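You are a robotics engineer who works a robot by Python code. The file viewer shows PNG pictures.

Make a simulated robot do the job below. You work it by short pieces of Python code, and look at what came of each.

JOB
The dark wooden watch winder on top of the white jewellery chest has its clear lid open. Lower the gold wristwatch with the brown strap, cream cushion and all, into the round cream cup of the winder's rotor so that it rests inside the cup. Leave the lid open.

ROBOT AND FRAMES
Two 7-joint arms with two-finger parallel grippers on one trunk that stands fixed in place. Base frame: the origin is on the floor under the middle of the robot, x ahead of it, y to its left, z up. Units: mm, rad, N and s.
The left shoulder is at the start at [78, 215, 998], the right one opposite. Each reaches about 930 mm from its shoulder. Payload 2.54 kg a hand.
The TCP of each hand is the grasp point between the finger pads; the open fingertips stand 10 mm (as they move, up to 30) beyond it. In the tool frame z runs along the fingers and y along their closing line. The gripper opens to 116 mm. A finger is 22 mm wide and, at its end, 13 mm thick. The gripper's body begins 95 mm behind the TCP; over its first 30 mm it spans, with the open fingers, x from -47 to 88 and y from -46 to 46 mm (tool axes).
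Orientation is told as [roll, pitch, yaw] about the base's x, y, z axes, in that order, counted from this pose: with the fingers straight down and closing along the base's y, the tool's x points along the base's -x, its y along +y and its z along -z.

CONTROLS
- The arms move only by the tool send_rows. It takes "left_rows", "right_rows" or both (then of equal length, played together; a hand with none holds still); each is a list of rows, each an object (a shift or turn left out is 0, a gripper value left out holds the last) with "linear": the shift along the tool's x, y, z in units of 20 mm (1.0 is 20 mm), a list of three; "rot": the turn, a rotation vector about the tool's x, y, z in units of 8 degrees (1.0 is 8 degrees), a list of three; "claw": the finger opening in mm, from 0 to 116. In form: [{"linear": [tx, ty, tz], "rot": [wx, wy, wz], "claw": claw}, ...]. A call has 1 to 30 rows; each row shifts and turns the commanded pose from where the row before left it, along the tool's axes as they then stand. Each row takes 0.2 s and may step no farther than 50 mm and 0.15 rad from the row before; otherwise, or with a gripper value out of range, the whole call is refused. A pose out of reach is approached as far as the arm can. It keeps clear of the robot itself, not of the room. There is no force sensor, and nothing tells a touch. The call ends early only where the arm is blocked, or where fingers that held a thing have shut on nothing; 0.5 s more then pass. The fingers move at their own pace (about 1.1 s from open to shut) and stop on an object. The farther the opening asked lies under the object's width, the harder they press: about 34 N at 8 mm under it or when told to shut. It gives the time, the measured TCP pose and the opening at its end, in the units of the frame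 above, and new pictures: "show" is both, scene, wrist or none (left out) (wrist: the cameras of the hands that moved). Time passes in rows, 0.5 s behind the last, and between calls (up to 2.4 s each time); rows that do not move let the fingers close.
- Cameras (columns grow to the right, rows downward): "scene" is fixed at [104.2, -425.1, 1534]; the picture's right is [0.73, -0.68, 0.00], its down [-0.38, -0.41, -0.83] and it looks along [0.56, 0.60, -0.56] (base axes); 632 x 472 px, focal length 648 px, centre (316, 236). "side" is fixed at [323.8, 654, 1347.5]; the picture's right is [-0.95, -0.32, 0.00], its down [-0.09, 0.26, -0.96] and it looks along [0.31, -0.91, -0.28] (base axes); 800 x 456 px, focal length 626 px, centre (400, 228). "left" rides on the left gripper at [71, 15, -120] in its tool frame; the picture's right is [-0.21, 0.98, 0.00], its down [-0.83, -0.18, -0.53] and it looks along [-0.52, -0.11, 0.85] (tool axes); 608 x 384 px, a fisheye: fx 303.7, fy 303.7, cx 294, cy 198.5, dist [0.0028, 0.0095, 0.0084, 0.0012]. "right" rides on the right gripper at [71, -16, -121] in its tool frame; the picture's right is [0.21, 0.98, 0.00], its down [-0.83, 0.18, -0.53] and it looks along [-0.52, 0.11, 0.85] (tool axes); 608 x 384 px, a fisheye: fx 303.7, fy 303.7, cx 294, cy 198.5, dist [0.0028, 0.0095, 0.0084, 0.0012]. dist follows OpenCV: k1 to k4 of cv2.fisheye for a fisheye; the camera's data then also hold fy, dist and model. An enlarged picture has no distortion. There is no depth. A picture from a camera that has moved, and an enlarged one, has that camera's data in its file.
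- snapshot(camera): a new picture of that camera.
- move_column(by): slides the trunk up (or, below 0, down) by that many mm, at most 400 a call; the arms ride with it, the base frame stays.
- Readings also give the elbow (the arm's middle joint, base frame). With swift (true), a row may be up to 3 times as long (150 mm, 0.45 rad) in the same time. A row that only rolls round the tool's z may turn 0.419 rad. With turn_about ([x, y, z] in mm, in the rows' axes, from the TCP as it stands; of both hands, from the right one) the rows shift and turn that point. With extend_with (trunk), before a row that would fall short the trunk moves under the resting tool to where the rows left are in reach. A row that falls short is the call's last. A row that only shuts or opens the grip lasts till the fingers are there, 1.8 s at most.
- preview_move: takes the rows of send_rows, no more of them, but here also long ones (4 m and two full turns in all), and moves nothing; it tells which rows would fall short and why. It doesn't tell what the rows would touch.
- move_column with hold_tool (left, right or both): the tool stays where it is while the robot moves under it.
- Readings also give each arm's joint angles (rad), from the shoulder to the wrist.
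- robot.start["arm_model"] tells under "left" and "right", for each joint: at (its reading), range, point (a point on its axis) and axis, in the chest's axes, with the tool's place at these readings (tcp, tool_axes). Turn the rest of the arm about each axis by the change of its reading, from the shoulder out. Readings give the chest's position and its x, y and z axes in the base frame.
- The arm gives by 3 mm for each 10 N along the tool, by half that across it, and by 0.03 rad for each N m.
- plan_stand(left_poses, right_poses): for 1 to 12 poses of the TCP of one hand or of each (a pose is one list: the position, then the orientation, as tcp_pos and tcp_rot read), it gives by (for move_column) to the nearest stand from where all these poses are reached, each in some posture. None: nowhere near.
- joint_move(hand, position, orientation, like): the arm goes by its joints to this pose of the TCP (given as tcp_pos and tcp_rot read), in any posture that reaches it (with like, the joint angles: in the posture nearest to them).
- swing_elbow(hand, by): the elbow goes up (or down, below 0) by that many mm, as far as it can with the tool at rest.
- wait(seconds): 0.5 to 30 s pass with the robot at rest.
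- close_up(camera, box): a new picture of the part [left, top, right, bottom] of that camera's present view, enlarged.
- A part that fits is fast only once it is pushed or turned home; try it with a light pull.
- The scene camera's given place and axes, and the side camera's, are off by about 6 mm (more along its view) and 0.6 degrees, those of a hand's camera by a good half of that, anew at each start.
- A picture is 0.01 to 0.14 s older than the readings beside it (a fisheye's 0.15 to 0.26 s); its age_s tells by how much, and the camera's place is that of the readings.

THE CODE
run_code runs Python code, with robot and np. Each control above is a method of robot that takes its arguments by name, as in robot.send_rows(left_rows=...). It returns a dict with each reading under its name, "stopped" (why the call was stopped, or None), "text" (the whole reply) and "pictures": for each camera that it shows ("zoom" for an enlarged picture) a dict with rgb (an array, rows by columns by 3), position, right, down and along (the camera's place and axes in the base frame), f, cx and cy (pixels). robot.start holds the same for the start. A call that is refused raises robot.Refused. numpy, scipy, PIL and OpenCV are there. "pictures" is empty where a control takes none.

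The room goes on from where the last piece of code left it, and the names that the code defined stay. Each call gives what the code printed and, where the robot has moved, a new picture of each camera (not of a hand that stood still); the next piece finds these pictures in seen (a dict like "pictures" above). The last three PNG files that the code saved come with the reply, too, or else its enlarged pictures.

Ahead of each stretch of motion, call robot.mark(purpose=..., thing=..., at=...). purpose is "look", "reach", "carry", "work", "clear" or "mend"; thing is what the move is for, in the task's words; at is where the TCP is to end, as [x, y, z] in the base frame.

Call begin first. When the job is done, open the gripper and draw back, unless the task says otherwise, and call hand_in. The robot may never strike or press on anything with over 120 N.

Request:
begin()

```text
The code runs in /workdir/runs/start0.
time: 0.0
left_tcp_pos: [451.1, 169.9, 1215.7]
left_tcp_rot: [0.0, 0.001, -0.001]
left_finger_gap: 116.1
left_joint angles: [2.749, 0.452, -2.11, 1.22, -0.634, 2.011, -2.452]
left_elbow: [210.0, 352.3, 1291.5]
right_tcp_pos: [444.9, -184.1, 1252.8]
right_tcp_rot: [0.0, -0.001, 0.001]
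right_finger_gap: 116.0
right_joint angles: [2.922, 0.278, -2.512, 1.08, -0.391, 2.011, -2.719]
right_elbow: [167.4, -300.5, 1324.8]
trunk travel left (down, up): [-234.0, 55.0]
chest position: [48.3, -0.4, 997.8]
chest axes: [[1.0, -0.0004, 0.0], [0.0004, 1.0, 0.0], [0.0, 0.0, 1.0]]
at 0 s; pictures: scene, right, left, side
```

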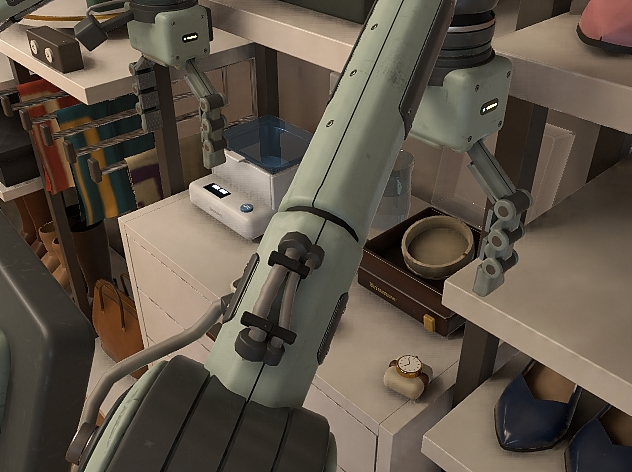

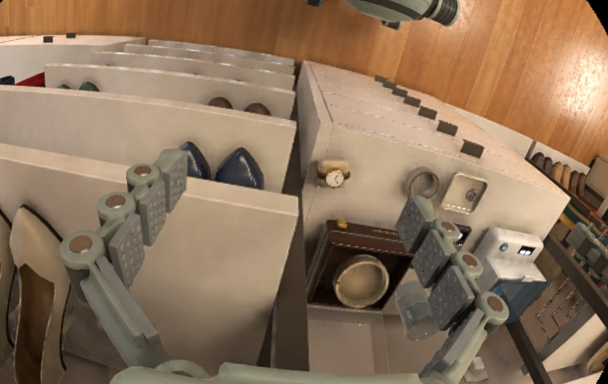

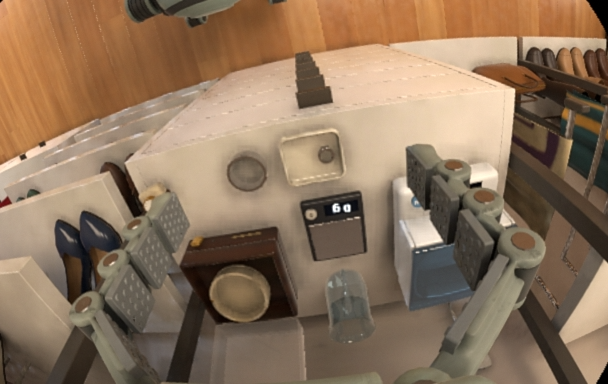

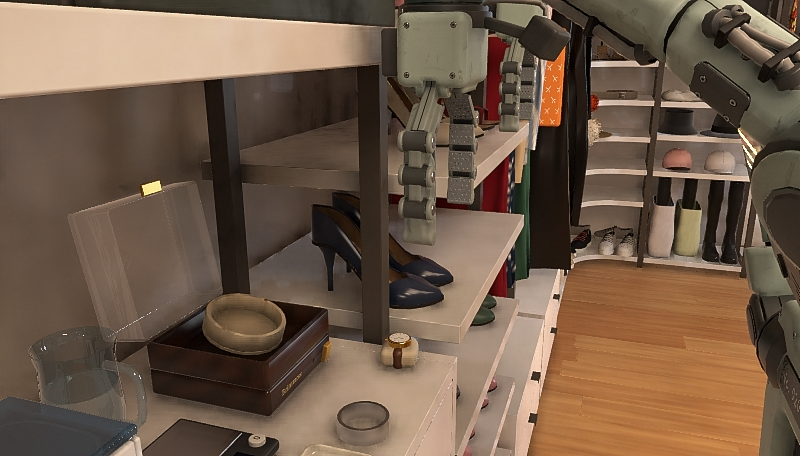

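```python
print(robot.start.keys())
for k,v in robot.start.items():
    if k not in('pictures',): print(k,v)
for c,p in robot.start['pictures'].items():
    print(c,{k:v for k,v in p.items() if k!='rgb'})
a=robot.close_up(camera='scene',box=[360,330,460,420])
b=robot.close_up(camera='side',box=[350,310,450,390])
c=robot.close_up(camera='right',box=[295,140,375,210])
for r in (a,b,c):
    print(r['text']); print({k:(v if k!='rgb' else v.shape) for k,v in r['pictures']['zoom'].items()})
```

```text
dict_keys(['stopped', 'text', 'time', 'left_tcp_pos', 'left_tcp_rot', 'left_finger_gap', 'left_joint angles', 'left_elbow', 'right_tcp_pos', 'right_tcp_rot', 'right_finger_gap', 'right_joint angles', 'right_elbow', 'trunk travel left (down, up)', 'chest position', 'chest axes', 'pictures', 'arm_model'])
stopped None
text time: 0.0
left_tcp_pos: [451.1, 169.9, 1215.7]
left_tcp_rot: [0.0, 0.001, -0.001]
left_finger_gap: 116.1
left_joint angles: [2.749, 0.452, -2.11, 1.22, -0.634, 2.011, -2.452]
left_elbow: [210.0, 352.3, 1291.5]
right_tcp_pos: [444.9, -184.1, 1252.8]
right_tcp_rot: [0.0, -0.001, 0.001]
right_finger_gap: 116.0
right_joint angles: [2.922, 0.278, -2.512, 1.08, -0.391, 2.011, -2.719]
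right_elbow: [167.4, -300.5, 1324.8]
trunk travel left (down, up): [-234.0, 55.0]
chest position: [48.3, -0.4, 997.8]
chest axes: [[1.0, -0.0004, 0.0], [0.0004, 1.0, 0.0], [0.0, 0.0, 1.0]]
time 0.0
left_tcp_pos [451.1, 169.9, 1215.7]
left_tcp_rot [0.0, 0.001, -0.001]
left_finger_gap 116.1
left_joint angles [2.749, 0.452, -2.11, 1.22, -0.634, 2.011, -2.452]
left_elbow [210.0, 352.3, 1291.5]
right_tcp_pos [444.9, -184.1, 1252.8]
right_tcp_rot [0.0, -0.001, 0.001]
right_finger_gap 116.0
right_joint angles [2.922, 0.278, -2.512, 1.08, -0.391, 2.011, -2.719]
right_elbow [167.4, -300.5, 1324.8]
trunk travel left (down, up) [-234.0, 55.0]
chest position [48.3, -0.4, 997.8]
chest axes [[1.0, -0.0004, 0.0], [0.0004, 1.0, 0.0], [0.0, 0.0, 1.0]]
arm_model {'left': {'at': [2.74854, 0.45117, -2.1094, 1.22068, -0.63286, 2.00992, -2.45201], 'range': [[-1.15192, 2.96706], [-0.40143, 2.56563], [-2.56563, 2.56563], [0.03491, 2.51327], [-2.86234, 2.86234], [-2.00713, 2.00713], [-3.00197, 3.00197]], 'point': [[30.0, 150.6, 0.0], [30.0, 215.0, 0.0], [66.2, 260.8, 87.3], [163.0, 352.2, 293.9], [241.2, 303.0, 354.8], [402.5, 169.8, 453.2], [402.5, 169.8, 398.2]], 'axis': [[0.0, -1.0, 0.0], [-0.9238, 0.0, 0.383], [-0.3447, -0.436, -0.8313], [0.7073, 0.4617, -0.5354], [-0.698, 0.5761, -0.4254], [0.6366, 0.7712, -0.0001], [-0.0001, 0.0002, 1.0]], 'slides': [False, False, False, False, False, False, False], 'tcp': [402.6, 169.7, 218.2], 'tool_axes': [[-1.0, 0.0005, -0.0001], [0.0005, 1.0, -0.0002], [0.0001, -0.0002, -1.0]]}, 'right': {'at': [2.92098, 0.27803, -2.51188, 1.08001, -0.39095, 2.00992, -2.71975], 'range': [[-1.15192, 2.96706], [-0.40143, 2.56563], [-2.56563, 2.56563], [0.03491, 2.51327], [-2.86234, 2.86234], [-2.00713, 2.00713], [-3.00197, 3.00197]], 'point': [[30.0, -150.6, 0.0], [30.0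, -215.0, 0.0], [52.1, -243.8, 98.5], [120.1, -299.8, 328.0], [205.9, -269.7, 391.0], [396.9, -184.1, 489.4], [396.9, -184.1, 434.4]], 'axis': [[0.0, -1.0, 0.0], [0.9758, 0.0, -0.2188], [0.2104, -0.2745, 0.9383], [-0.5261, 0.7771, 0.3453], [0.8259, 0.3701, 0.4254], [-0.4092, 0.9125, 0.0006], [0.0, 0.0006, -1.0]], 'slides': [False, False, False, False, False, False, False], 'tcp': [396.9, -184.0, 254.4], 'tool_axes': [[-1.0, 0.0003, 0.0], [0.0003, 1.0, 0.0006], [0.0, 0.0006, -1.0]]}}
scene {'position': array([ 104.2, -425.1, 1534. ]), 'right': array([ 0.7304, -0.683 ,  0.    ]), 'down': array([-0.3847, -0.4114, -0.8263]), 'along': array([ 0.5644,  0.6035, -0.5633]), 'f': 648.4, 'cx': 316.0, 'cy': 236.0, 'age_s': 0.088}
right {'position': array([ 373.7, -199.4, 1371.6]), 'right': array([-2.123e-01,  9.773e-01,  7.000e-04]), 'down': array([0.8261, 0.179 , 0.5343]), 'along': array([ 0.5221,  0.114 , -0.8453]), 'f': 303.7, 'cx': 294.0, 'cy': 198.5, 'fy': 303.7, 'dist': array([0.0028, 0.0095, 0.0084, 0.0012]), 'model': 'fisheye', 'age_s': 0.184}
left {'position': array([ 380.3,  184.1, 1335.9]), 'right': array([ 2.154e-01,  9.765e-01, -1.000e-04]), 'down': array([ 0.8263, -0.1822,  0.5329]), 'along': array([ 0.5204, -0.1149, -0.8462]), 'f': 303.7, 'cx': 294.0, 'cy': 198.5, 'fy': 303.7, 'dist': array([0.0028, 0.0095, 0.0084, 0.0012]), 'model': 'fisheye', 'age_s': 0.199}
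side {'position': array([ 323.8,  654. , 1347.5]), 'right': array([-0.9479, -0.3187,  0.    ]), 'down': array([-0.0886,  0.2634, -0.9606]), 'along': array([ 0.3061, -0.9105, -0.2779]), 'f': 626.4, 'cx': 400.0, 'cy': 228.0, 'age_s': 0.103}
5.24 times; it has an f, cx and cy of its own
{'position': array([ 104.2, -425.1, 1534. ]), 'right': array([ 0.7304, -0.683 ,  0.    ]), 'down': array([-0.3847, -0.4114, -0.8263]), 'along': array([ 0.5644,  0.6035, -0.5633]), 'f': 3400.5, 'cx': -177.0, 'cy': -493.0, 'age_s': 0.088, 'rgb': (472, 632, 3)}
5.70 times; it has an f, cx and cy of its own
{'position': array([ 323.8,  654. , 1347.5]), 'right': array([-0.9479, -0.3187,  0.    ]), 'down': array([-0.0886,  0.2634, -0.9606]), 'along': array([ 0.3061, -0.9105, -0.2779]), 'f': 3570.6, 'cx': 400.0, 'cy': -467.4, 'age_s': 0.103, 'rgb': (456, 800, 3)}
7.32 times; it has an f, cx and cy of its own
{'position': array([ 373.7, -199.4, 1371.6]), 'right': array([-2.123e-01,  9.773e-01,  7.000e-04]), 'down': array([0.8261, 0.179 , 0.5343]), 'along': array([ 0.5221,  0.114 , -0.8453]), 'f': 2223.6, 'cx': -7.1, 'cy': 482.7, 'age_s': 0.184, 'rgb': (608, 608, 3)}
at 0 s; pictures: 002_zoom.png, 003_zoom.png, 004_zoom.png
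```

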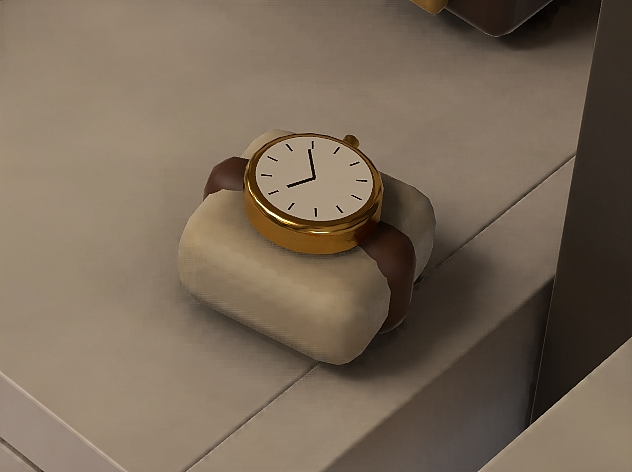

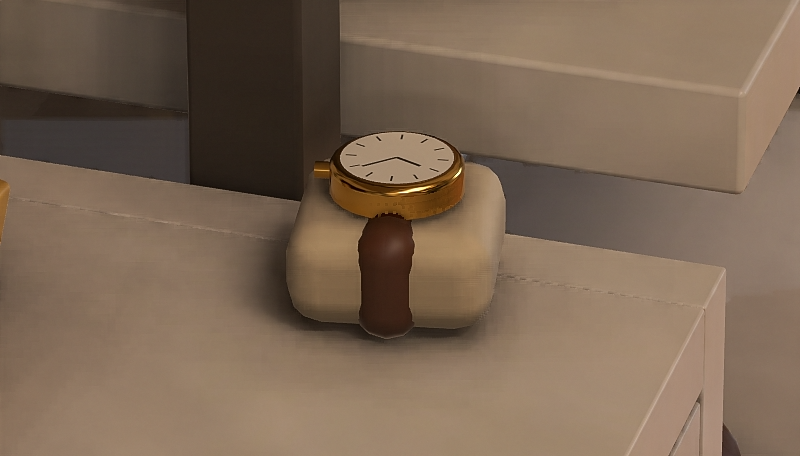

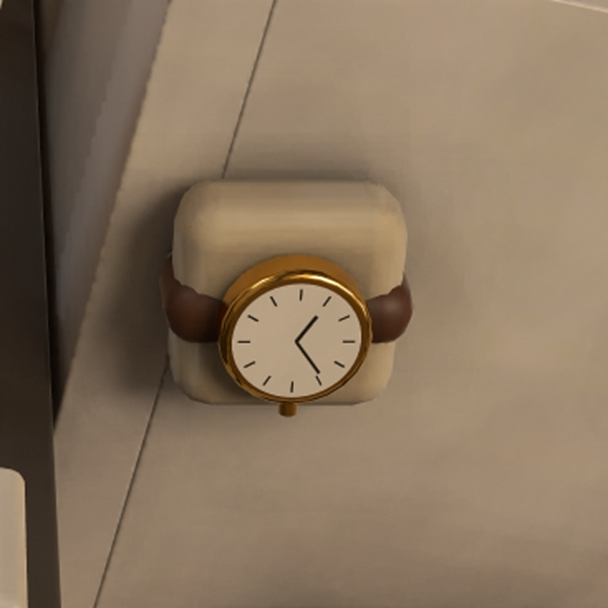

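```python
Zs,Zd,Zr=[r['pictures']['zoom'] for r in (a,b,c)]
a2=robot.close_up(camera='scene',box=[345,190,515,345])
b2=robot.close_up(camera='side',box=[135,275,345,425])
c2=robot.close_up(camera='right',box=[295,205,425,325])
Ws,Wd,Wr=[r['pictures']['zoom'] for r in (a2,b2,c2)]
for r in (Ws,Wd,Wr):
    print({k:(v if k!='rgb' else v.shape) for k,v in r.items()})
```

```text
{'position': array([ 104.2, -425.1, 1534. ]), 'right': array([ 0.7304, -0.683 ,  0.    ]), 'down': array([-0.3847, -0.4114, -0.8263]), 'along': array([ 0.5644,  0.6035, -0.5633]), 'f': 1974.5, 'cx': -31.1, 'cy': 140.1, 'age_s': 0.088, 'rgb': (472, 632, 3)}
{'position': array([ 323.8,  654. , 1347.5]), 'right': array([-0.9479, -0.3187,  0.    ]), 'down': array([-0.0886,  0.2634, -0.9606]), 'along': array([ 0.3061, -0.9105, -0.2779]), 'f': 1904.3, 'cx': 886.4, 'cy': -142.9, 'age_s': 0.103, 'rgb': (456, 800, 3)}
{'position': array([ 373.7, -199.4, 1371.6]), 'right': array([-2.123e-01,  9.773e-01,  7.000e-04]), 'down': array([0.8261, 0.179 , 0.5343]), 'along': array([ 0.5221,  0.114 , -0.8453]), 'f': 1248.5, 'cx': -4.1, 'cy': -4.9, 'age_s': 0.184, 'rgb': (608, 608, 3)}
at 0 s; pictures: 005_zoom.png, 006_zoom.png, 007_zoom.png
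```

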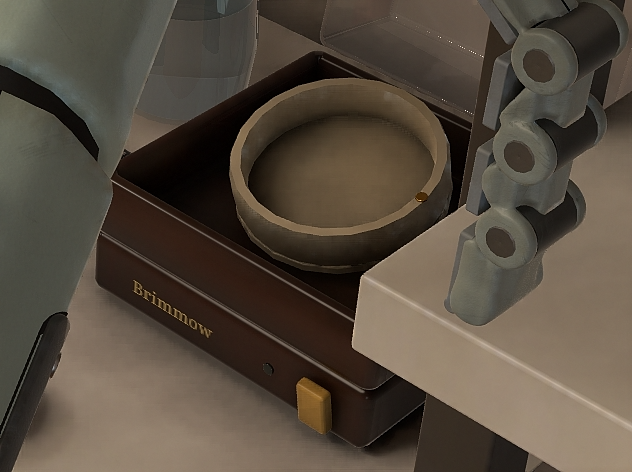

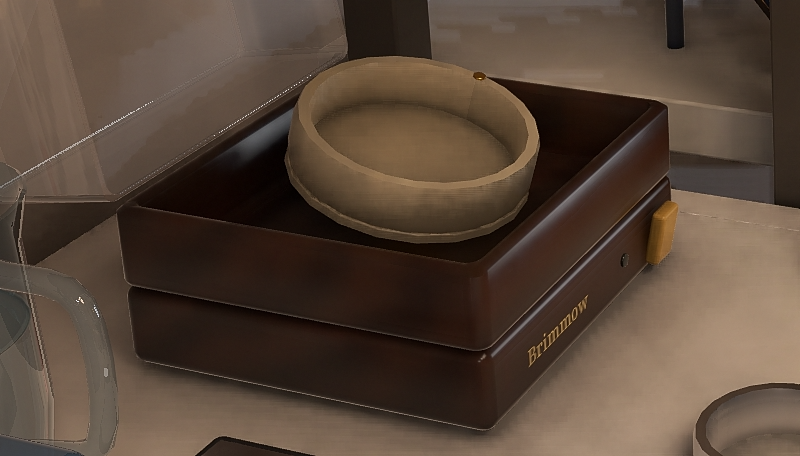

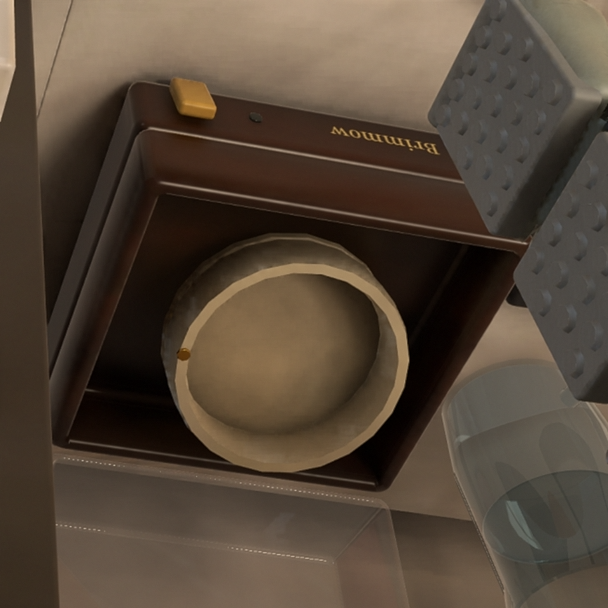

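```python
import cv2
from PIL import Image
def ray(p,uv):
    u,v=uv
    if p.get('model')=='fisheye':
        K=np.array([[p['f'],0,p['cx']],[0,p['fy'],p['cy']],[0,0,1.]])
        x,y=cv2.fisheye.undistortPoints(np.array([[[u,v]]],float),K,np.array(p['dist'],float))[0,0]
    else:
        x,y=(u-p['cx'])/p['f'],(v-p['cy'])/p['f']
    d=x*np.array(p['right'])+y*np.array(p['down'])+np.array(p['along'])
    return np.array(p['position'],float),d/np.linalg.norm(d)
def proj(p,X):
    X=np.atleast_2d(np.array(X,float))-p['position']
    C=np.stack([X@p['right'],X@p['down'],X@p['along']],1)
    if p.get('model')=='fisheye':
        r=np.hypot(C[:,0],C[:,1]); th=np.arctan2(r,C[:,2]); k=p['dist']
        td=th*(1+k[0]*th**2+k[1]*th**4+k[2]*th**6+k[3]*th**8)
        s=td/np.maximum(r,1e-9)
        return np.stack([p['f']*C[:,0]*s+p['cx'],p['fy']*C[:,1]*s+p['cy']],1)
    return np.stack([p['f']*C[:,0]/C[:,2]+p['cx'],p['f']*C[:,1]/C[:,2]+p['cy']],1)
def tri(*obs):
    A=np.zeros((3,3));b=np.zeros(3);R=[ray(p,uv) for p,uv in obs]
    for o,d in R:
        M=np.eye(3)-np.outer(d,d);A+=M;b+=M@o
    X=np.linalg.solve(A,b)
    return X.round(1),[round(float(np.linalg.norm(np.cross(X-o,d))),1) for o,d in R]
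def onz(p,uv,z):
    o,d=ray(p,uv);return (o+d*(z-o[2])/d[2]).round(1)
print('dial',tri((Zs,(314,177)),(Zd,(396,157)),(Zr,(296,341))))
print('crown',tri((Zs,(351,141)),(Zd,(320,170)),(Zr,(288,410))))
print('pin',tri((Ws,(422,197)),(Wd,(479,76)),(Wr,(184,353))))
print('switch',tri((Ws,(312,405)),(Wd,(664,232)),(Wr,(193,97))))
print('led',tri((Ws,(268,369)),(Wd,(624,260)),(Wr,(256,118))))
S0=robot.start['pictures']
l2=robot.close_up(camera='left',box=[175,215,305,335]); Wl=l2['pictures']['zoom']
s3=robot.close_up(camera='scene',box=[330,260,560,472]); S3=s3['pictures']['zoom']
r3=robot.close_up(camera='right',box=[250,90,420,260]); R3=r3['pictures']['zoom']
```

```text
dial (array([575.4, -90.5, 962.6]), [2.9, 0.7, 2.8])
crown (array([593.9, -86.4, 958.5]), [2.7, 0.7, 3.0])
pin (array([ 747.5,  -38.4, 1014.5]), [3.4, 2.5, 0.9])
switch (array([665.7, -49.8, 946.6]), [3.0, 0.8, 2.3])
led (array([670.9, -20.3, 946.4]), [3.3, 1.1, 2.3])
at 0 s; pictures: 008_zoom.png, 009_zoom.png, 010_zoom.png
```

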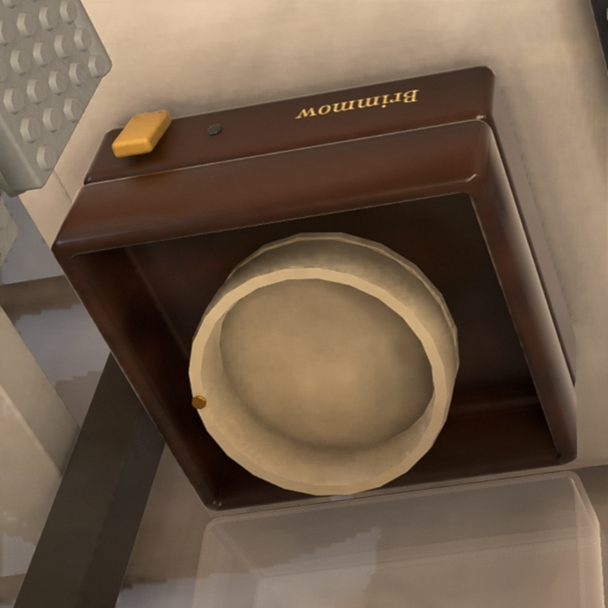

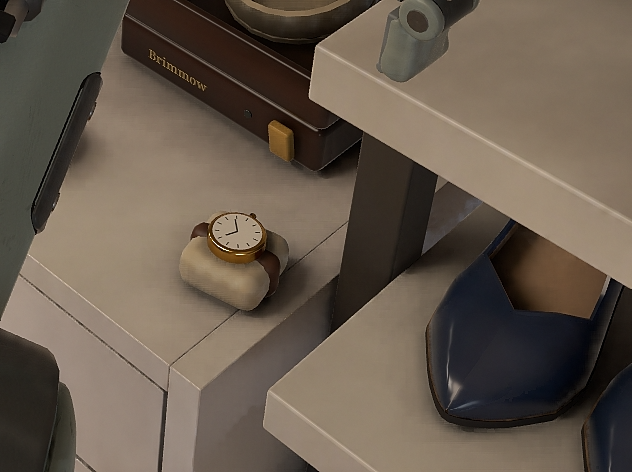

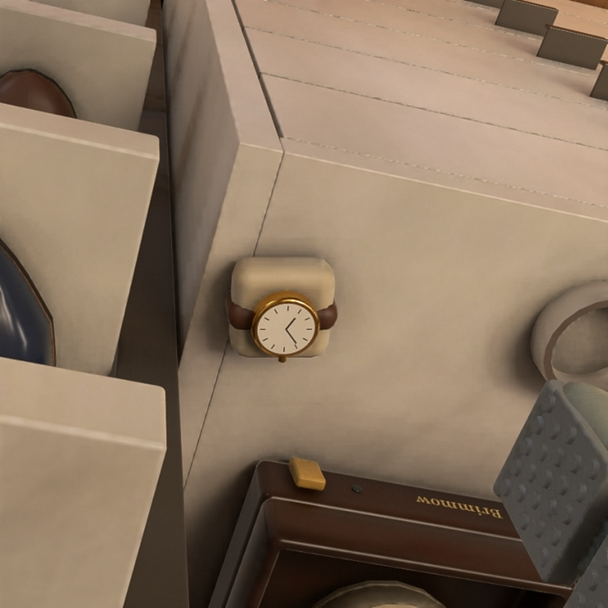

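```python
d4=robot.close_up(camera='side',box=[180,0,560,230]); D4=d4['pictures']['zoom']
d5=robot.close_up(camera='side',box=[300,250,560,420]); D5=d5['pictures']['zoom']
s4=robot.close_up(camera='scene',box=[380,0,632,190]); S4=s4['pictures']['zoom']
```

```text
at 0 s; pictures: 011_zoom.png, 012_zoom.png, 013_zoom.png
```

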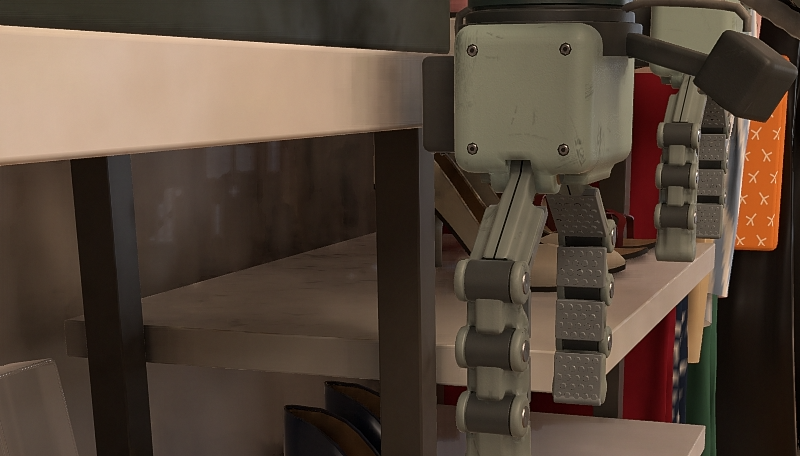

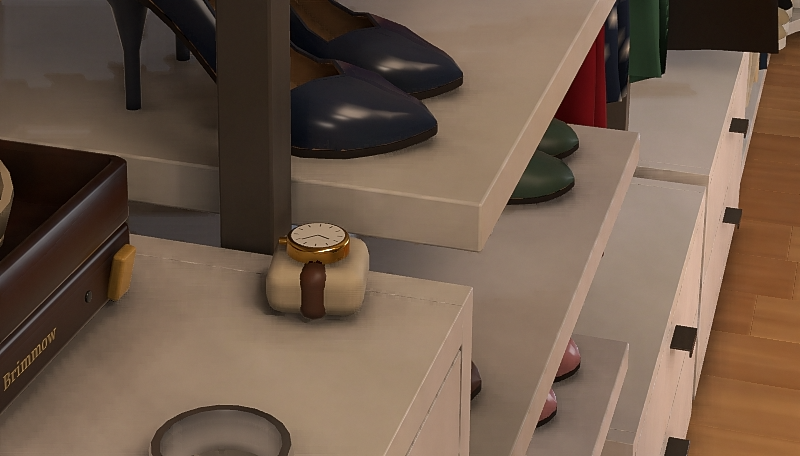

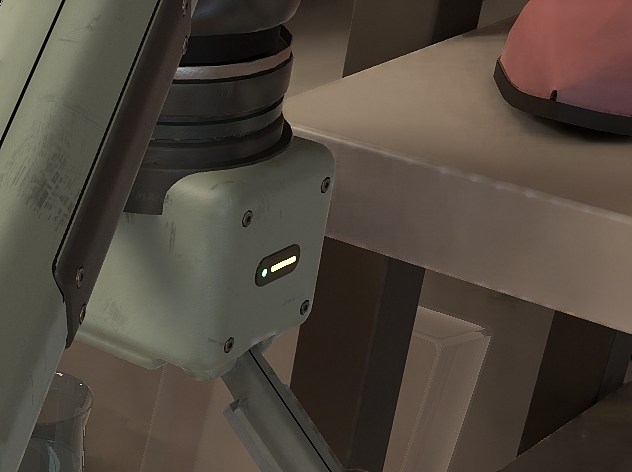

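```python
s5=robot.close_up(camera='scene',box=[0,0,400,260]); S5=s5['pictures']['zoom']
d6=robot.close_up(camera='side',box=[0,0,420,260]); D6=d6['pictures']['zoom']
d7=robot.close_up(camera='side',box=[20,160,360,400]); D7=d7['pictures']['zoom']
```

```text
at 0 s; pictures: 014_zoom.png, 015_zoom.png, 016_zoom.png
```

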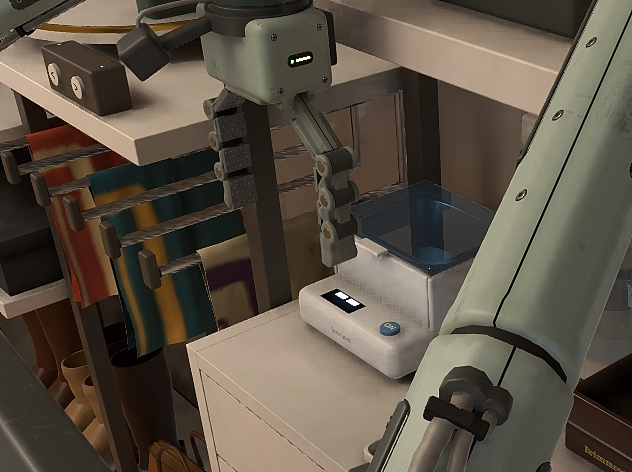

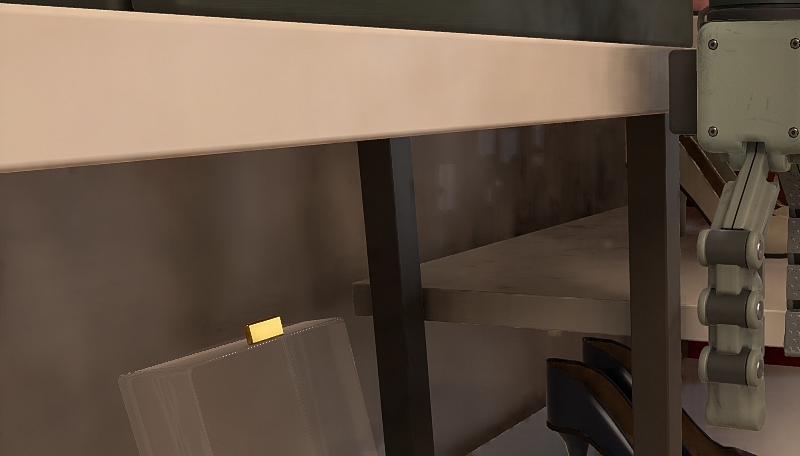

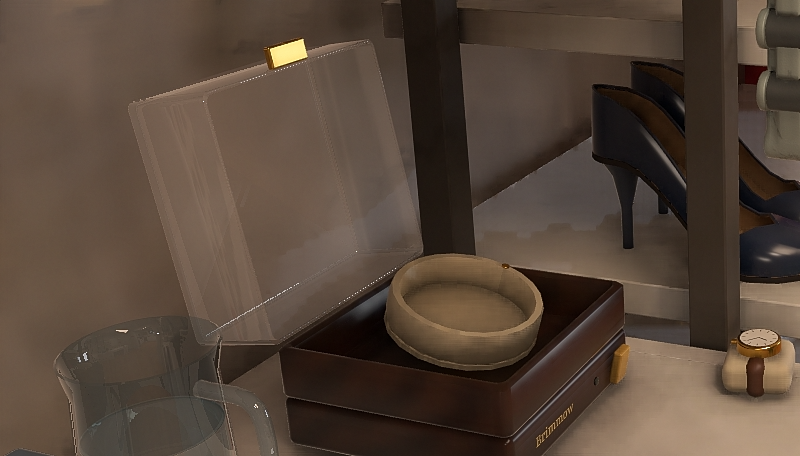

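```python
print('chest corner',tri((S3,(199,384)),(D5,(472,288)),(R3,(239,144))))
print('seam',tri((S3,(169,364)),(Zd,(705,305)),(R3,(283,151))))
print('shoe shelf top',tri((S3,(269,390)),(D5,(480,206)),(R3,(159,160))))
print('shoe shelf bot',tri((S3,(264,426)),(D5,(479,250)),(R3,(157,137))))
print('up shelf top',tri((S3,(316,45)),(R3,(166,450))))
print('up shelf bot',tri((S3,(309,97)),(R3,(163,389))))
def plane(p,uv1,uv2):
    o,d1=ray(p,uv1);_,d2=ray(p,uv2);n=np.cross(d1,d2);n/=np.linalg.norm(n);return n,n@o
def line2(P1,P2,ax,vals):
    for v in vals:
        e=np.zeros(3);e[ax]=1
        print('  ',np.linalg.solve(np.array([P1[0],P2[0],e]),[P1[1],P2[1],v]).round(1))
print('top shelf top edge');line2(plane(S4,(290,128),(632,235)),plane(D6,(0,3),(668,47)),1,[-200,0,200])
print('top shelf bottom edge');line2(plane(S4,(325,235),(632,335)),plane(D6,(0,173),(668,113)),1,[-200,0,200])
print('S5 top shelf bottom edge');line2(plane(S5,(340,47),(540,115)),plane(D6,(0,173),(668,113)),1,[-200,0,200])
print('post edges')
for nm,s,d in [('front-left',((364,135),(331,335)),((273,0),(275,235))),('front-right',((418,168),(394,275)),((290,0),(291,225)))]:
    print(nm);line2(plane(S3,*s),plane(D5,*d),2,[950,1100])
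print('pin4',tri((Ws,(422,197)),(Wd,(479,76)),(Wr,(184,353)),(Wl,(199,402))))
print('led4',tri((Ws,(268,369)),(Wd,(624,260)),(Wr,(256,118)),(Wl,(214,130))))
print('pin lr',tri((Wr,(184,353)),(Wl,(199,402))))
print('led lr',tri((Wr,(256,118)),(Wl,(214,130))))
print('box FL top',tri((Wd,(478,270)),(Wl,(474,186)),(Wr,(524,248)),(Ws,(116,175))))
print('box FR top',tri((Wd,(662,104)),(Wl,(60,250)),(Wr,(155,188))))
print('box BL top',tri((Wd,(121,207)),(Wl,(568,460)),(Wr,(382,487)),(Ws,(316,53))))
print('box BR top',tri((Wl,(213,507)),(Wr,(60,445))))
```

```text
chest corner (array([ 504.3, -128.3,  926.8]), [1.6, 2.2, 3.6])
seam (array([ 503.5, -108.3,  926.8]), [2.2, 1.4, 3.4])
shoe shelf top (array([ 509.5, -166.4,  955.3]), [2.7, 1.8, 4.1])
shoe shelf bot (array([ 508.9, -167.1,  928.5]), [2.6, 1.3, 3.4])
up shelf top (array([ 516.5, -162.5, 1163. ]), [2.5, 2.5])
up shelf bot (array([ 515.5, -163.3, 1135.5]), [2.4, 2.4])
top shelf top edge
   [ 544.7 -200.  1367.6]
   [ 558.2    0.  1367.4]
   [ 571.7  200.  1367.1]
top shelf bottom edge
   [ 563.7 -200.  1330.4]
   [ 567.3    0.  1329.1]
   [ 570.9  200.  1327.7]
S5 top shelf bottom edge
   [ 493.4 -200.  1336.8]
   [ 486.3    0.  1336.3]
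   [ 479.3  200.  1335.9]
post edges
front-left
   [ 614.4 -133.8  950. ]
   [ 614.1 -132.9 1100. ]
front-right
   [ 615.9 -164.3  950. ]
   [ 616.5 -166.2 1100. ]
pin4 (array([ 747.5,  -38.9, 1015.4]), [4.1, 1.9, 0.4, 2.4])
led4 (array([671.1, -20.8, 947.1]), [4.0, 0.5, 1.8, 2.1])
pin lr (array([ 746.8,  -39.2, 1017.7]), [0.9, 0.9])
led lr (array([671.3, -21. , 949.9]), [0.1, 0.1])
box FL top (array([678.7,  86.3, 995.7]), [0.4, 2.5, 1.5, 3.3])
box FR top (array([ 675.3,  -70.3, 1000.7]), [1.0, 0.2, 0.9])
box BL top (array([836.8,  88.9, 996.7]), [3.1, 3.8, 0.8, 5.4])
box BR top (array([ 832.5,  -69.8, 1002.1]), [0.6, 0.6])
at 0 s; pictures: none, as the robot has not moved
```

```python
from scipy.optimize import least_squares
from scipy.spatial.transform import Rotation as Rot
pics={'Zs':(Zs,'s'),'Ws':(Ws,'s'),'S3':(S3,'s'),'S4':(S4,'s'),'S5':(S5,'s'),'Zd':(Zd,'d'),'Wd':(Wd,'d'),'D5':(D5,'d'),'D4':(D4,'d'),'D6':(D6,'d'),'D7':(D7,'d'),'Zr':(Zr,'r'),'Wr':(Wr,'r'),'R3':(R3,'r'),'Wl':(Wl,'l')}
obs={'dial':[('Zs',(314,177)),('Zd',(396,157)),('Zr',(296,341))],
'crown':[('Zs',(351,141)),('Zd',(320,170)),('Zr',(288,410))],
'pin':[('Ws',(422,197)),('Wd',(479,76)),('Wr',(184,353)),('Wl',(199,402))],
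'led':[('Ws',(268,369)),('Wd',(624,260)),('Wr',(256,118)),('Wl',(214,130))],
'cc':[('S3',(199,384)),('D5',(472,288)),('R3',(239,144))],
'seam':[('S3',(169,364)),('Zd',(705,305)),('R3',(283,151))],
'sst':[('S3',(269,390)),('D5',(480,206)),('R3',(159,160))],
'ssb':[('S3',(264,426)),('D5',(479,250)),('R3',(157,137))],
'ust':[('S3',(316,45)),('R3',(166,450))],
'usb':[('S3',(309,97)),('R3',(163,389))],
'FR':[('Wd',(662,104)),('Wl',(60,250)),('Wr',(155,188))],
'BL':[('Wd',(121,207)),('Wl',(568,460)),('Wr',(382,487)),('Ws',(316,53))]}
cams='sdrl';sig={'s':(4,.006),'d':(4,.006),'r':(2.2,.0035),'l':(2.2,.0035)}
def corr(p,c):
    R=Rot.from_rotvec(c[3:]).as_matrix();q=dict(p)
    q['position']=np.array(p['position'])+c[:3]
    for k in('right','down','along'):q[k]=R@np.array(p[k])
    return q
names=list(obs)
X0=np.array([tri(*[(pics[n][0],uv) for n,uv in obs[k]])[0] for k in names])
def res(x):
    C={c:x[6*i:6*i+6] for i,c in enumerate(cams)};X=x[24:].reshape(-1,3);r=[]
    for c in cams:r+=list(C[c][:3]/sig[c][0])+list(C[c][3:]/sig[c][1])
    for k,P in zip(names,X):
        for n,uv in obs[k]:
            p=corr(pics[n][0],C[pics[n][1]]);dist=np.linalg.norm(P-p['position'])
            s=0.4 if k in('dial','pin','led') else 1.0
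            r+=list((proj(p,P)[0]-uv)*dist/p['f']/s)
    return np.array(r)
sol=least_squares(res,np.r_[np.zeros(24),X0.ravel()],x_scale='jac')
CC={c:sol.x[6*i:6*i+6] for i,c in enumerate(cams)}
print(sol.cost,{c:v.round(4) for c,v in CC.items()})
PT=dict(zip(names,sol.x[24:].reshape(-1,3).round(1)));print(PT)
Q={n:corr(p,CC[c]) for n,(p,c) in pics.items()}
inner={'Ws':[(241,165),(262,117),(330,86),(400,95),(437,150),(415,200),(340,229),(275,213)],
'Wd':[(310,112),(340,77),(400,64),(470,79),(526,130),(500,170),(440,182),(360,164)],
'Wr':[(188,370),(215,310),(300,273),(370,296),(397,355),(370,420),(275,460),(205,425)],
'Wl':[(202,375),(228,312),(310,279),(395,310),(435,380),(415,445),(335,482),(245,455)]}
outer={'Ws':[(230,168),(255,112),(330,78),(405,88),(447,150),(340,237),(268,219)],
'Wd':[(298,110),(335,67),(400,56),(538,135),(505,177),(440,189),(355,170)],
'Wr':[(176,370),(207,302),(300,263),(378,288),(409,355),(380,428),(275,471),(196,432)],
'Wl':[(190,375),(220,303),(310,267),(404,302),(448,380),(425,453),(335,495),(237,464)]}
def nrm(a,b):
    n=np.array([np.tan(a),np.tan(b),1]);return n/np.linalg.norm(n)
def rc(x):
    c=x[:3];n=nrm(x[3],x[4]);r=[]
    for D,R in((inner,x[5]),(outer,x[6])):
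        for k,L in D.items():
            for uv in L:
                o,d=ray(Q[k],uv);P=o+d*((c-o)@n)/(d@n);r.append(np.linalg.norm(P-c)-R)
    return r
sc=least_squares(rc,[750,10,1012,-.25,0,48,53],loss='soft_l1');print(sc.x.round(3),np.degrees(sc.x[3:5]),np.std(sc.fun))
cupc=sc.x[:3];cupn=nrm(*sc.x[3:5]);Ri=sc.x[5]
floor={'Ws':[(250,175),(275,138),(340,115),(400,125),(430,155)],'Wd':[(320,122),(385,102),(450,113),(505,150)],'Wr':[(200,405),(260,433),(330,415),(378,350)],'Wl':[(220,340),(245,410),(330,448),(400,430)]}
def rf(x):
    c=cupc-x[0]*cupn;r=[]
    for k,L in floor.items():
        for uv in L:
            o,d=ray(Q[k],uv);P=o+d*((c-o)@cupn)/(d@cupn);r.append(np.linalg.norm(P-c)-x[1])
    return r
sf=least_squares(rf,[20,Ri]);print(sf.x,np.std(sf.fun))
sf2=least_squares(lambda x:rf([x[0],Ri]),[20]);print(sf2.x,np.std(sf2.fun))
s6=robot.close_up(camera='scene',box=[195,0,375,90]); S6=s6['pictures']['zoom']
d8=robot.close_up(camera='side',box=[330,0,430,90]); D8=d8['pictures']['zoom']
l3=robot.close_up(camera='left',box=[120,160,200,230]); L3=l3['pictures']['zoom']
```

```text
11.913545052259755 {'s': array([ 6.2980e-01, -1.8538e+00,  2.5901e+00,  2.8000e-03, -2.2000e-03,
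       -1.5000e-03]), 'd': array([ 3.5974e+00, -4.4013e+00, -3.5242e+00,  7.0000e-04,  2.0000e-03,
        4.0000e-03]), 'r': array([-2.4386e+00, -2.1300e-01,  1.6859e+00,  1.4000e-03, -2.0000e-03,
       -2.3000e-03]), 'l': array([ 1.1599e+00,  2.1052e+00, -1.4034e+00,  1.1000e-03,  1.8000e-03,
        4.2000e-03])}
{'dial': array([579.2, -88.9, 961.1]), 'crown': array([597.7, -84.8, 957.1]), 'pin': array([ 752. ,  -36.9, 1013.3]), 'led': array([674.6, -18.5, 945.4]), 'cc': array([ 507.7, -126.9,  925.5]), 'seam': array([ 506.7, -106.7,  925.6]), 'sst': array([ 513.1, -165.3,  953.4]), 'ssb': array([ 512.3, -166.1,  926.8]), 'ust': array([ 514.1, -164.4, 1168.7]), 'usb': array([ 512.9, -165.2, 1141.9]), 'FR': array([678.7, -68.3, 997.4]), 'BL': array([840.7,  91.3, 995.5])}
[ 7.524790e+02  1.118900e+01  1.012524e+03 -2.970000e-01 -4.000000e-03
  4.509200e+01  5.019600e+01] [-17.03987726  -0.21315156] 0.6369836557087851
[19.90483638 44.53045824] 0.604559755144116
[20.52834002] 0.6465635796647377
at 0 s; pictures: 017_zoom.png, 018_zoom.png, 019_zoom.png
```

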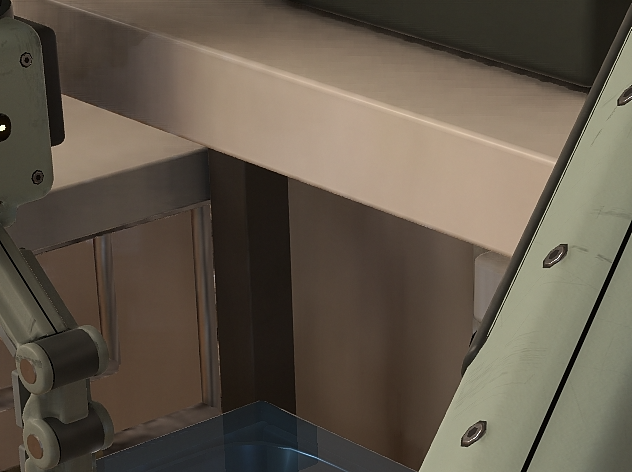

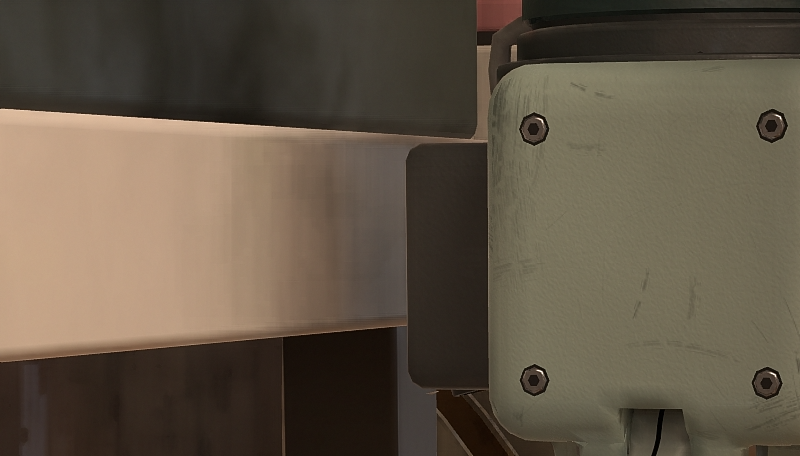

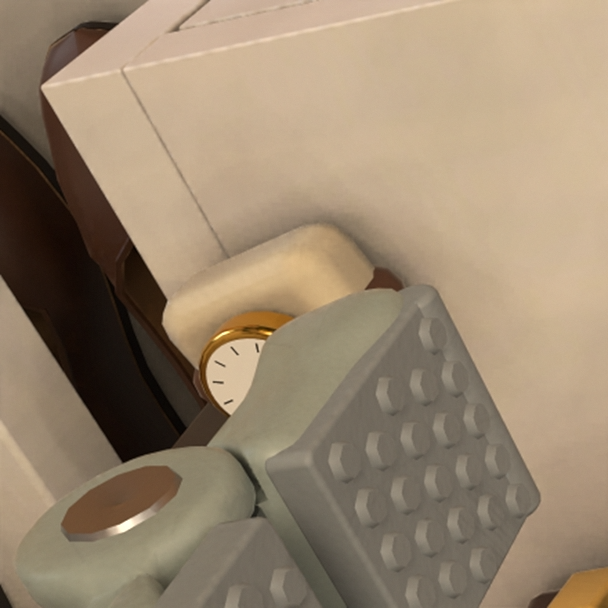

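```python
Q['S6']=corr(S6,CC['s']);Q['D8']=corr(D8,CC['d']);Q['L3']=corr(L3,CC['l'])
print('top edge');line2(plane(Q['S6'],(85,10),(552,160)),plane(Q['D6'],(0,3),(668,47)),1,[-100,0,200,400])
print('bottom edge');line2(plane(Q['S6'],(65,95),(505,254)),plane(Q['D6'],(0,173),(668,113)),1,[-100,0,200,400])
for nm,s,d in [('front-left',((364,135),(331,335)),((273,0),(275,235))),('front-right',((418,168),(394,275)),((290,0),(291,225)))]:
    print(nm);line2(plane(Q['S3'],*s),plane(Q['D5'],*d),2,[950,1100])
sil={'Zs':[(179,250),(182,280),(200,303),(260,335),(330,363),(362,352),(190,217),(435,220),(430,258),(420,192),(270,130)],
'Zd':[(286,255),(290,295),(320,322),(450,328),(485,312),(503,240),(505,195),(485,166),(302,200)],
'Zr':[(200,182),(280,180),(365,182),(398,202),(407,235),(394,370),(375,400),(210,404),(180,388),(168,350),(173,235),(181,200)],
'L3':[(163,320),(172,295),(230,260),(310,224),(345,233),(370,262)]}
def sdf_box(P,h,r):
    q=np.abs(P)-(h-r);return np.linalg.norm(np.maximum(q,0),axis=-1)+np.minimum(q.max(-1),0)-r
ZT=925.5
def rs(x):
    c=np.array([x[0],x[1],x[7]]);R=Rot.from_euler('z',x[2]).as_matrix();r=[]
    for k,L in sil.items():
        for uv in L:
            o,d=ray(Q[k],uv);t=(c-o)@d+np.linspace(-50,50,1001)
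            P=(o+t[:,None]*d-c)@R;r.append(sdf_box(P,x[3:6],x[6]).min())
    return r
sw=least_squares(rs,[579,-89,.22,26,26,13,8,939]);print(sw.x.round(2),np.degrees(sw.x[2]),np.std(sw.fun))
print('dial edge',[onz(Q['Zr'],uv,960) for uv in[(220,342),(372,335)]])
print('ticks 12,6',[onz(Q['Zr'],uv,961) for uv in[(238,342),(354,341)]])
print('strap',[onz(Q['Zr'],uv,942) for uv in[(161,300),(413,300)]])
print('lid clasp', ray(Q['D7'],(287,52)))
o,d=ray(Q['D7'],(287,52));print(o+d*(11-o[1])/d[1])
o,d=ray(Q['D7'],(130,104));print(o+d*(91-o[1])/d[1])
o,d=ray(Q['D7'],(204,98));print(o+d*(91-o[1])/d[1])
o,d=ray(Q['D7'],(280,343));print(o+d*(91-o[1])/d[1])
g1=robot.close_up(camera='side',box=[370,0,590,260]);G1=g1['pictures']['zoom']
g2=robot.close_up(camera='scene',box=[400,50,560,310]);G2=g2['pictures']['zoom']
g3=robot.close_up(camera='scene',box=[60,0,260,180]);G3=g3['pictures']['zoom']
```

```text
top edge
   [ 506.8 -100.  1359.6]
   [ 507.7    0.  1359.1]
   [ 509.5  200.  1358.3]
   [ 511.2  400.  1357.4]
bottom edge
   [ 508.1 -100.  1331.1]
   [ 509.     0.  1330.5]
   [ 510.9  200.  1329.3]
   [ 512.7  400.  1328.2]
front-left
   [ 619.1 -133.5  950. ]
   [ 619.1 -132.6 1100. ]
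front-right
   [ 620.8 -164.   950. ]
   [ 621.6 -166.  1100. ]
[ 5.7902e+02 -8.8790e+01  2.1000e-01  2.4480e+01  2.4730e+01  1.3460e+01
  9.5600e+00  9.3915e+02] 11.76306619407927 0.3175502733434801
dial edge [array([ 583.3, -104.2,  960. ]), array([575. , -73.2, 960. ])]
ticks 12,6 [array([ 582. , -100.7,  961. ]), array([576.6, -76.8, 961. ])]
strap [array([ 585.1, -115.4,  942. ]), array([573.6, -61.5, 942. ])]
lid clasp (array([ 327.3973723 ,  649.59871927, 1343.97582402]), array([ 0.64126352, -0.74030656, -0.20181006]))
[ 880.56019496   11.         1169.89166562]
[ 937.17029667   91.         1148.97158261]
[ 877.51993794   91.         1158.02711579]
[842.31733386  91.         998.63843836]
at 0 s; pictures: 020_zoom.png, 021_zoom.png, 022_zoom.png
```

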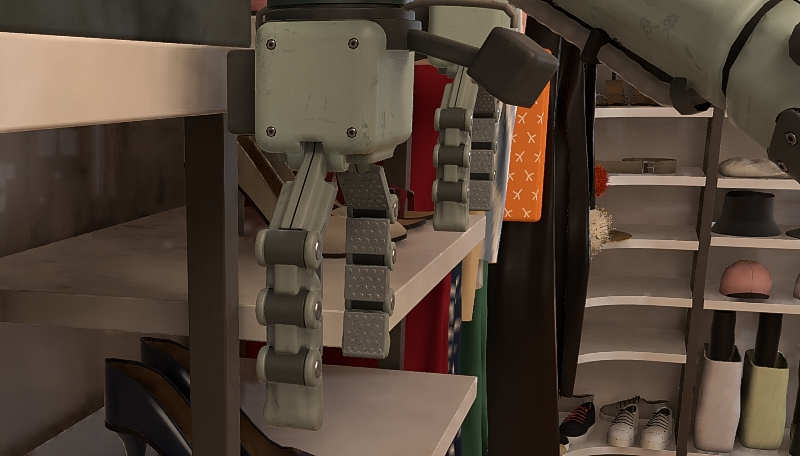

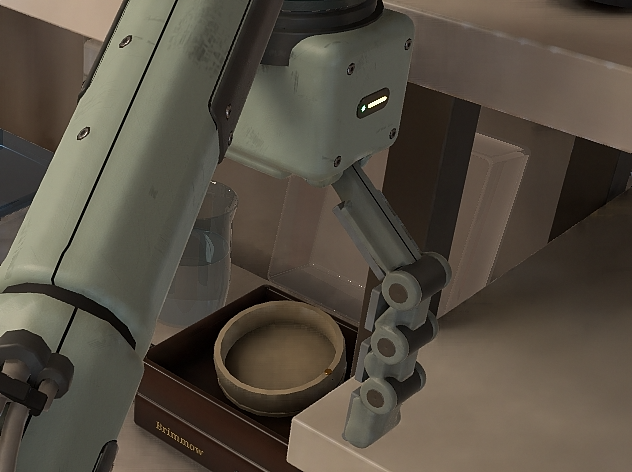

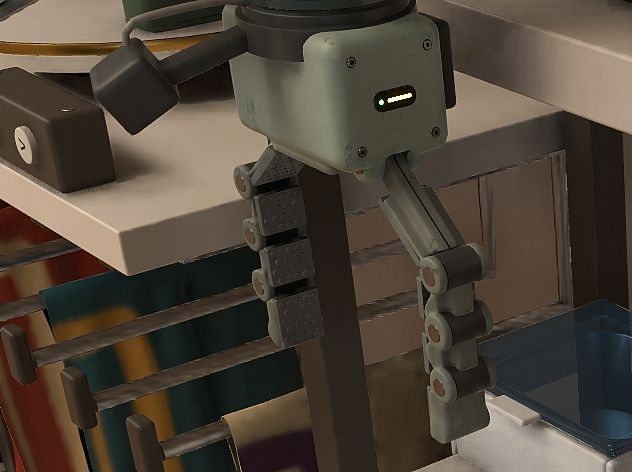

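```python
from scipy.interpolate import CubicSpline, PchipInterpolator
from scipy.spatial.transform import Slerp
R0=np.diag([-1.,1,-1])
def Rof(rpy):return Rot.from_euler('xyz',rpy).as_matrix()@R0
def rpyof(R):return Rot.from_matrix(R@R0).as_euler('xyz')
def rows_from(p,R,poses):
    rows=[]
    for p2,R2,cl in poses:
        r={'linear':list(map(float,R.T@(p2-p)/20)),'rot':list(map(float,np.degrees(Rot.from_matrix(R.T@R2).as_rotvec())/8))}
        if cl is not None:r['claw']=float(cl)
        rows.append(r);p,R=p2,R2
    return rows
def cur(r):return np.array(r['left_tcp_pos'],float),Rof(r['left_tcp_rot'])
rad=np.radians
wc=np.array([579.1,-88.8,925.5]);wy=rad(12)
lean=rad(22)
Rg=Rof([0,lean,wy+np.pi/2]);print(Rg.round(3))
# finger centre line crosses cushion axis 16 mm above its bottom; tip 10 mm above the bottom, tip 28 beyond TCP
pg=wc+[0,0,16]+Rg[:,2]*(6/np.cos(lean)-28);print(pg)
Rw=Rot.from_euler('z',wy).as_matrix()
Rc=Rot.from_euler('y',-rad(17)).as_matrix()@Rot.from_euler('z',rad(90)).as_matrix()
fc=cupc-20*cupn
Rp=Rc@Rw.T@Rg;pp=fc+Rc@Rw.T@(pg-wc);print(pp,Rp.round(3),rpyof(Rp))
ppre=pg-55*Rg[:,2]
print(robot.plan_stand(left_poses=[list(ppre)+list(rpyof(Rg)),list(pg)+list(rpyof(Rg)),list(pp+35*cupn)+list(rpyof(Rp)),list(pp)+list(rpyof(Rp))])['text'])
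p0,Rs=cur(robot.start)
def bez(P,t):
    P=[np.array(q,float) for q in P]
    while len(P)>1:P=[a*(1-t)+b*t for a,b in zip(P[:-1],P[1:])]
    return P[0]
def ease(t):return t*t*(3-2*t)
def path1(t):
    p=bez([p0,[410,140,1100],[440,50,1005],[545,-35,1030],ppre],t)
    s=min(1,t/0.85);s=0.5*s+0.5*ease(s)
    return p,Rof([0,lean*s,(wy+np.pi/2)*s]),116+(72-116)*s
P1=[path1(t) for t in np.linspace(0,1,23)[1:]]
print(robot.preview_move(left_rows=rows_from(p0,Rs,P1+[(pg,Rg,None),(pg+[0,0,60],Rg,None),(pp+35*cupn,Rp,None),(pp,Rp,None)])))
boxes={'top shelf':([509,-900,1329],[1000,520,1700]),'up shelf':([513,-900,1142],[1000,-164,1169]),'shoe shelf':([512,-900,927],[1000,-165,954]),'post':([619,-166,0],[652,-133,1330]),'chest':([507,-127,0],[1000,500,925.5]),'winder':([669,-72,925],[843,93,998]),'dish':([525,30,925],[615,120,958]),'lid':([842,-72,998],[940,93,1175]),'rhand':([340,-270,1240],[495,-98,1540])}
def handpts(gap):
    P=[]
    def box(a,b,n=5):
        return [[x,y,z] for x in np.linspace(a[0],b[0],n) for y in np.linspace(a[1],b[1],n) for z in np.linspace(a[2],b[2],n)]
    D={'body':box([-47,-46,-160],[36,46,-95]),'cam':box([55,-8,-155],[103,40,-108])}
    ext=10+20*(1-(max(gap-25,0)/91)**2)
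    D['fing']=sum([box([-11,s*gap/2,ext-20],[11,s*(gap/2+14),ext],3)+box([-15,s*gap/2,-70],[15,s*(gap/2+27),ext-22],4) for s in(1,-1)],[])
    u=np.random.RandomState(0).randn(300,3);u/=np.linalg.norm(u,axis=1)[:,None]
    D['wrist']=np.r_[u*45+[0,0,-235],u*40+[0,0,-190]]
    return {k:np.array(v) for k,v in D.items()}
def clear(p,R,gap,n=3):
    out=[]
    for k,P in handpts(gap).items():
        W=p+P@R.T
        for b,(lo,hi) in boxes.items():
            lo,hi=np.array(lo),np.array(hi);out.append((round(float(sdf_box(W-(lo+hi)/2,(hi-lo)/2,0).min())),k,b))
    return sorted(out)[:n]
for i,(p,R,g) in enumerate([(p0,Rs,116)]+P1+[(pg,Rg,72),(pp+35*cupn,Rp,49),(pp,Rp,49)]):print(i,p.round(),clear(p,R,g))
```

```text
[[ 0.193 -0.978  0.078]
 [-0.907 -0.208 -0.366]
 [ 0.375  0.    -0.927]]
[577.42322813 -80.91140856 961.46114793]
[ 740.11351847   11.26023872 1025.43358341] [[ 0.777 -0.     0.629]
 [-0.    -1.    -0.   ]
 [ 0.629 -0.    -0.777]] [-2.22044605e-16  6.80678408e-01  3.14159265e+00]
by: 0.0
{'stopped': None, 'text': 'every row is in reach', 'every row is in reach': '', 'pictures': {}}
0 [ 451.  170. 1216.] [(11, 'body', 'top shelf'), (13, 'wrist', 'top shelf'), (61, 'fing', 'top shelf')]
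1 [ 445.  164. 1195.] [(13, 'body', 'top shelf'), (17, 'wrist', 'top shelf'), (78, 'fing', 'top shelf')]
2 [ 440.  156. 1175.] [(13, 'body', 'top shelf'), (18, 'wrist', 'top shelf'), (94, 'fing', 'top shelf')]
3 [ 437.  148. 1156.] [(18, 'body', 'top shelf'), (18, 'wrist', 'top shelf'), (111, 'fing', 'top shelf')]
4 [ 435.  138. 1138.] [(15, 'wrist', 'top shelf'), (35, 'body', 'top shelf'), (119, 'cam', 'top shelf')]
5 [ 436.  127. 1121.] [(10, 'wrist', 'top shelf'), (53, 'body', 'top shelf'), (119, 'cam', 'top shelf')]
6 [ 437.  116. 1105.] [(5, 'wrist', 'top shelf'), (68, 'body', 'top shelf'), (119, 'cam', 'top shelf')]
7 [ 441.  104. 1091.] [(-2, 'wrist', 'top shelf'), (82, 'body', 'top shelf'), (119, 'cam', 'top shelf')]
8 [ 446.   91. 1078.] [(-2, 'wrist', 'top shelf'), (94, 'body', 'top shelf'), (106, 'fing', 'dish')]
9 [ 452.   78. 1067.] [(0, 'wrist', 'top shelf'), (92, 'fing', 'dish'), (102, 'body', 'top shelf')]
10 [ 459.   65. 1057.] [(3, 'wrist', 'top shelf'), (79, 'fing', 'dish'), (102, 'cam', 'rhand')]
11 [ 468.   52. 1049.] [(9, 'wrist', 'top shelf'), (69, 'fing', 'dish'), (91, 'cam', 'rhand')]
12 [ 477.   39. 1041.] [(17, 'wrist', 'top shelf'), (61, 'fing', 'dish'), (81, 'cam', 'rhand')]
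13 [ 487.   26. 1036.] [(23, 'wrist', 'top shelf'), (55, 'fing', 'dish'), (73, 'cam', 'rhand')]
14 [ 498.   13. 1031.] [(29, 'wrist', 'top shelf'), (52, 'fing', 'dish'), (66, 'cam', 'rhand')]
15 [5.090e+02 1.000e+00 1.027e+03] [(34, 'wrist', 'top shelf'), (52, 'fing', 'dish'), (61, 'cam', 'rhand')]
16 [ 520.  -11. 1024.] [(39, 'wrist', 'top shelf'), (54, 'cam', 'rhand'), (55, 'fing', 'dish')]
17 [ 530.  -22. 1022.] [(42, 'wrist', 'top shelf'), (48, 'cam', 'rhand'), (58, 'fing', 'dish')]
18 [ 541.  -32. 1020.] [(45, 'cam', 'rhand'), (46, 'wrist', 'top shelf'), (63, 'fing', 'dish')]
19 [ 551.  -41. 1019.] [(48, 'cam', 'rhand'), (48, 'wrist', 'top shelf'), (59, 'fing', 'winder')]
20 [ 560.  -49. 1017.] [(49, 'wrist', 'top shelf'), (50, 'fing', 'winder'), (52, 'cam', 'post')]
21 [ 567.  -55. 1015.] [(41, 'cam', 'post'), (42, 'fing', 'winder'), (46, 'cam', 'up shelf')]
22 [ 573.  -61. 1012.] [(33, 'cam', 'post'), (36, 'fing', 'winder'), (41, 'cam', 'up shelf')]
23 [577. -81. 961.] [(9, 'fing', 'chest'), (22, 'cam', 'post'), (29, 'fing', 'winder')]
24 [ 730.   11. 1059.] [(32, 'fing', 'winder'), (43, 'wrist', 'top shelf'), (85, 'cam', 'top shelf')]
25 [ 740.   11. 1025.] [(-2, 'fing', 'winder'), (71, 'fing', 'chest'), (75, 'fing', 'lid')]
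at 0 s; pictures: scene, side
```

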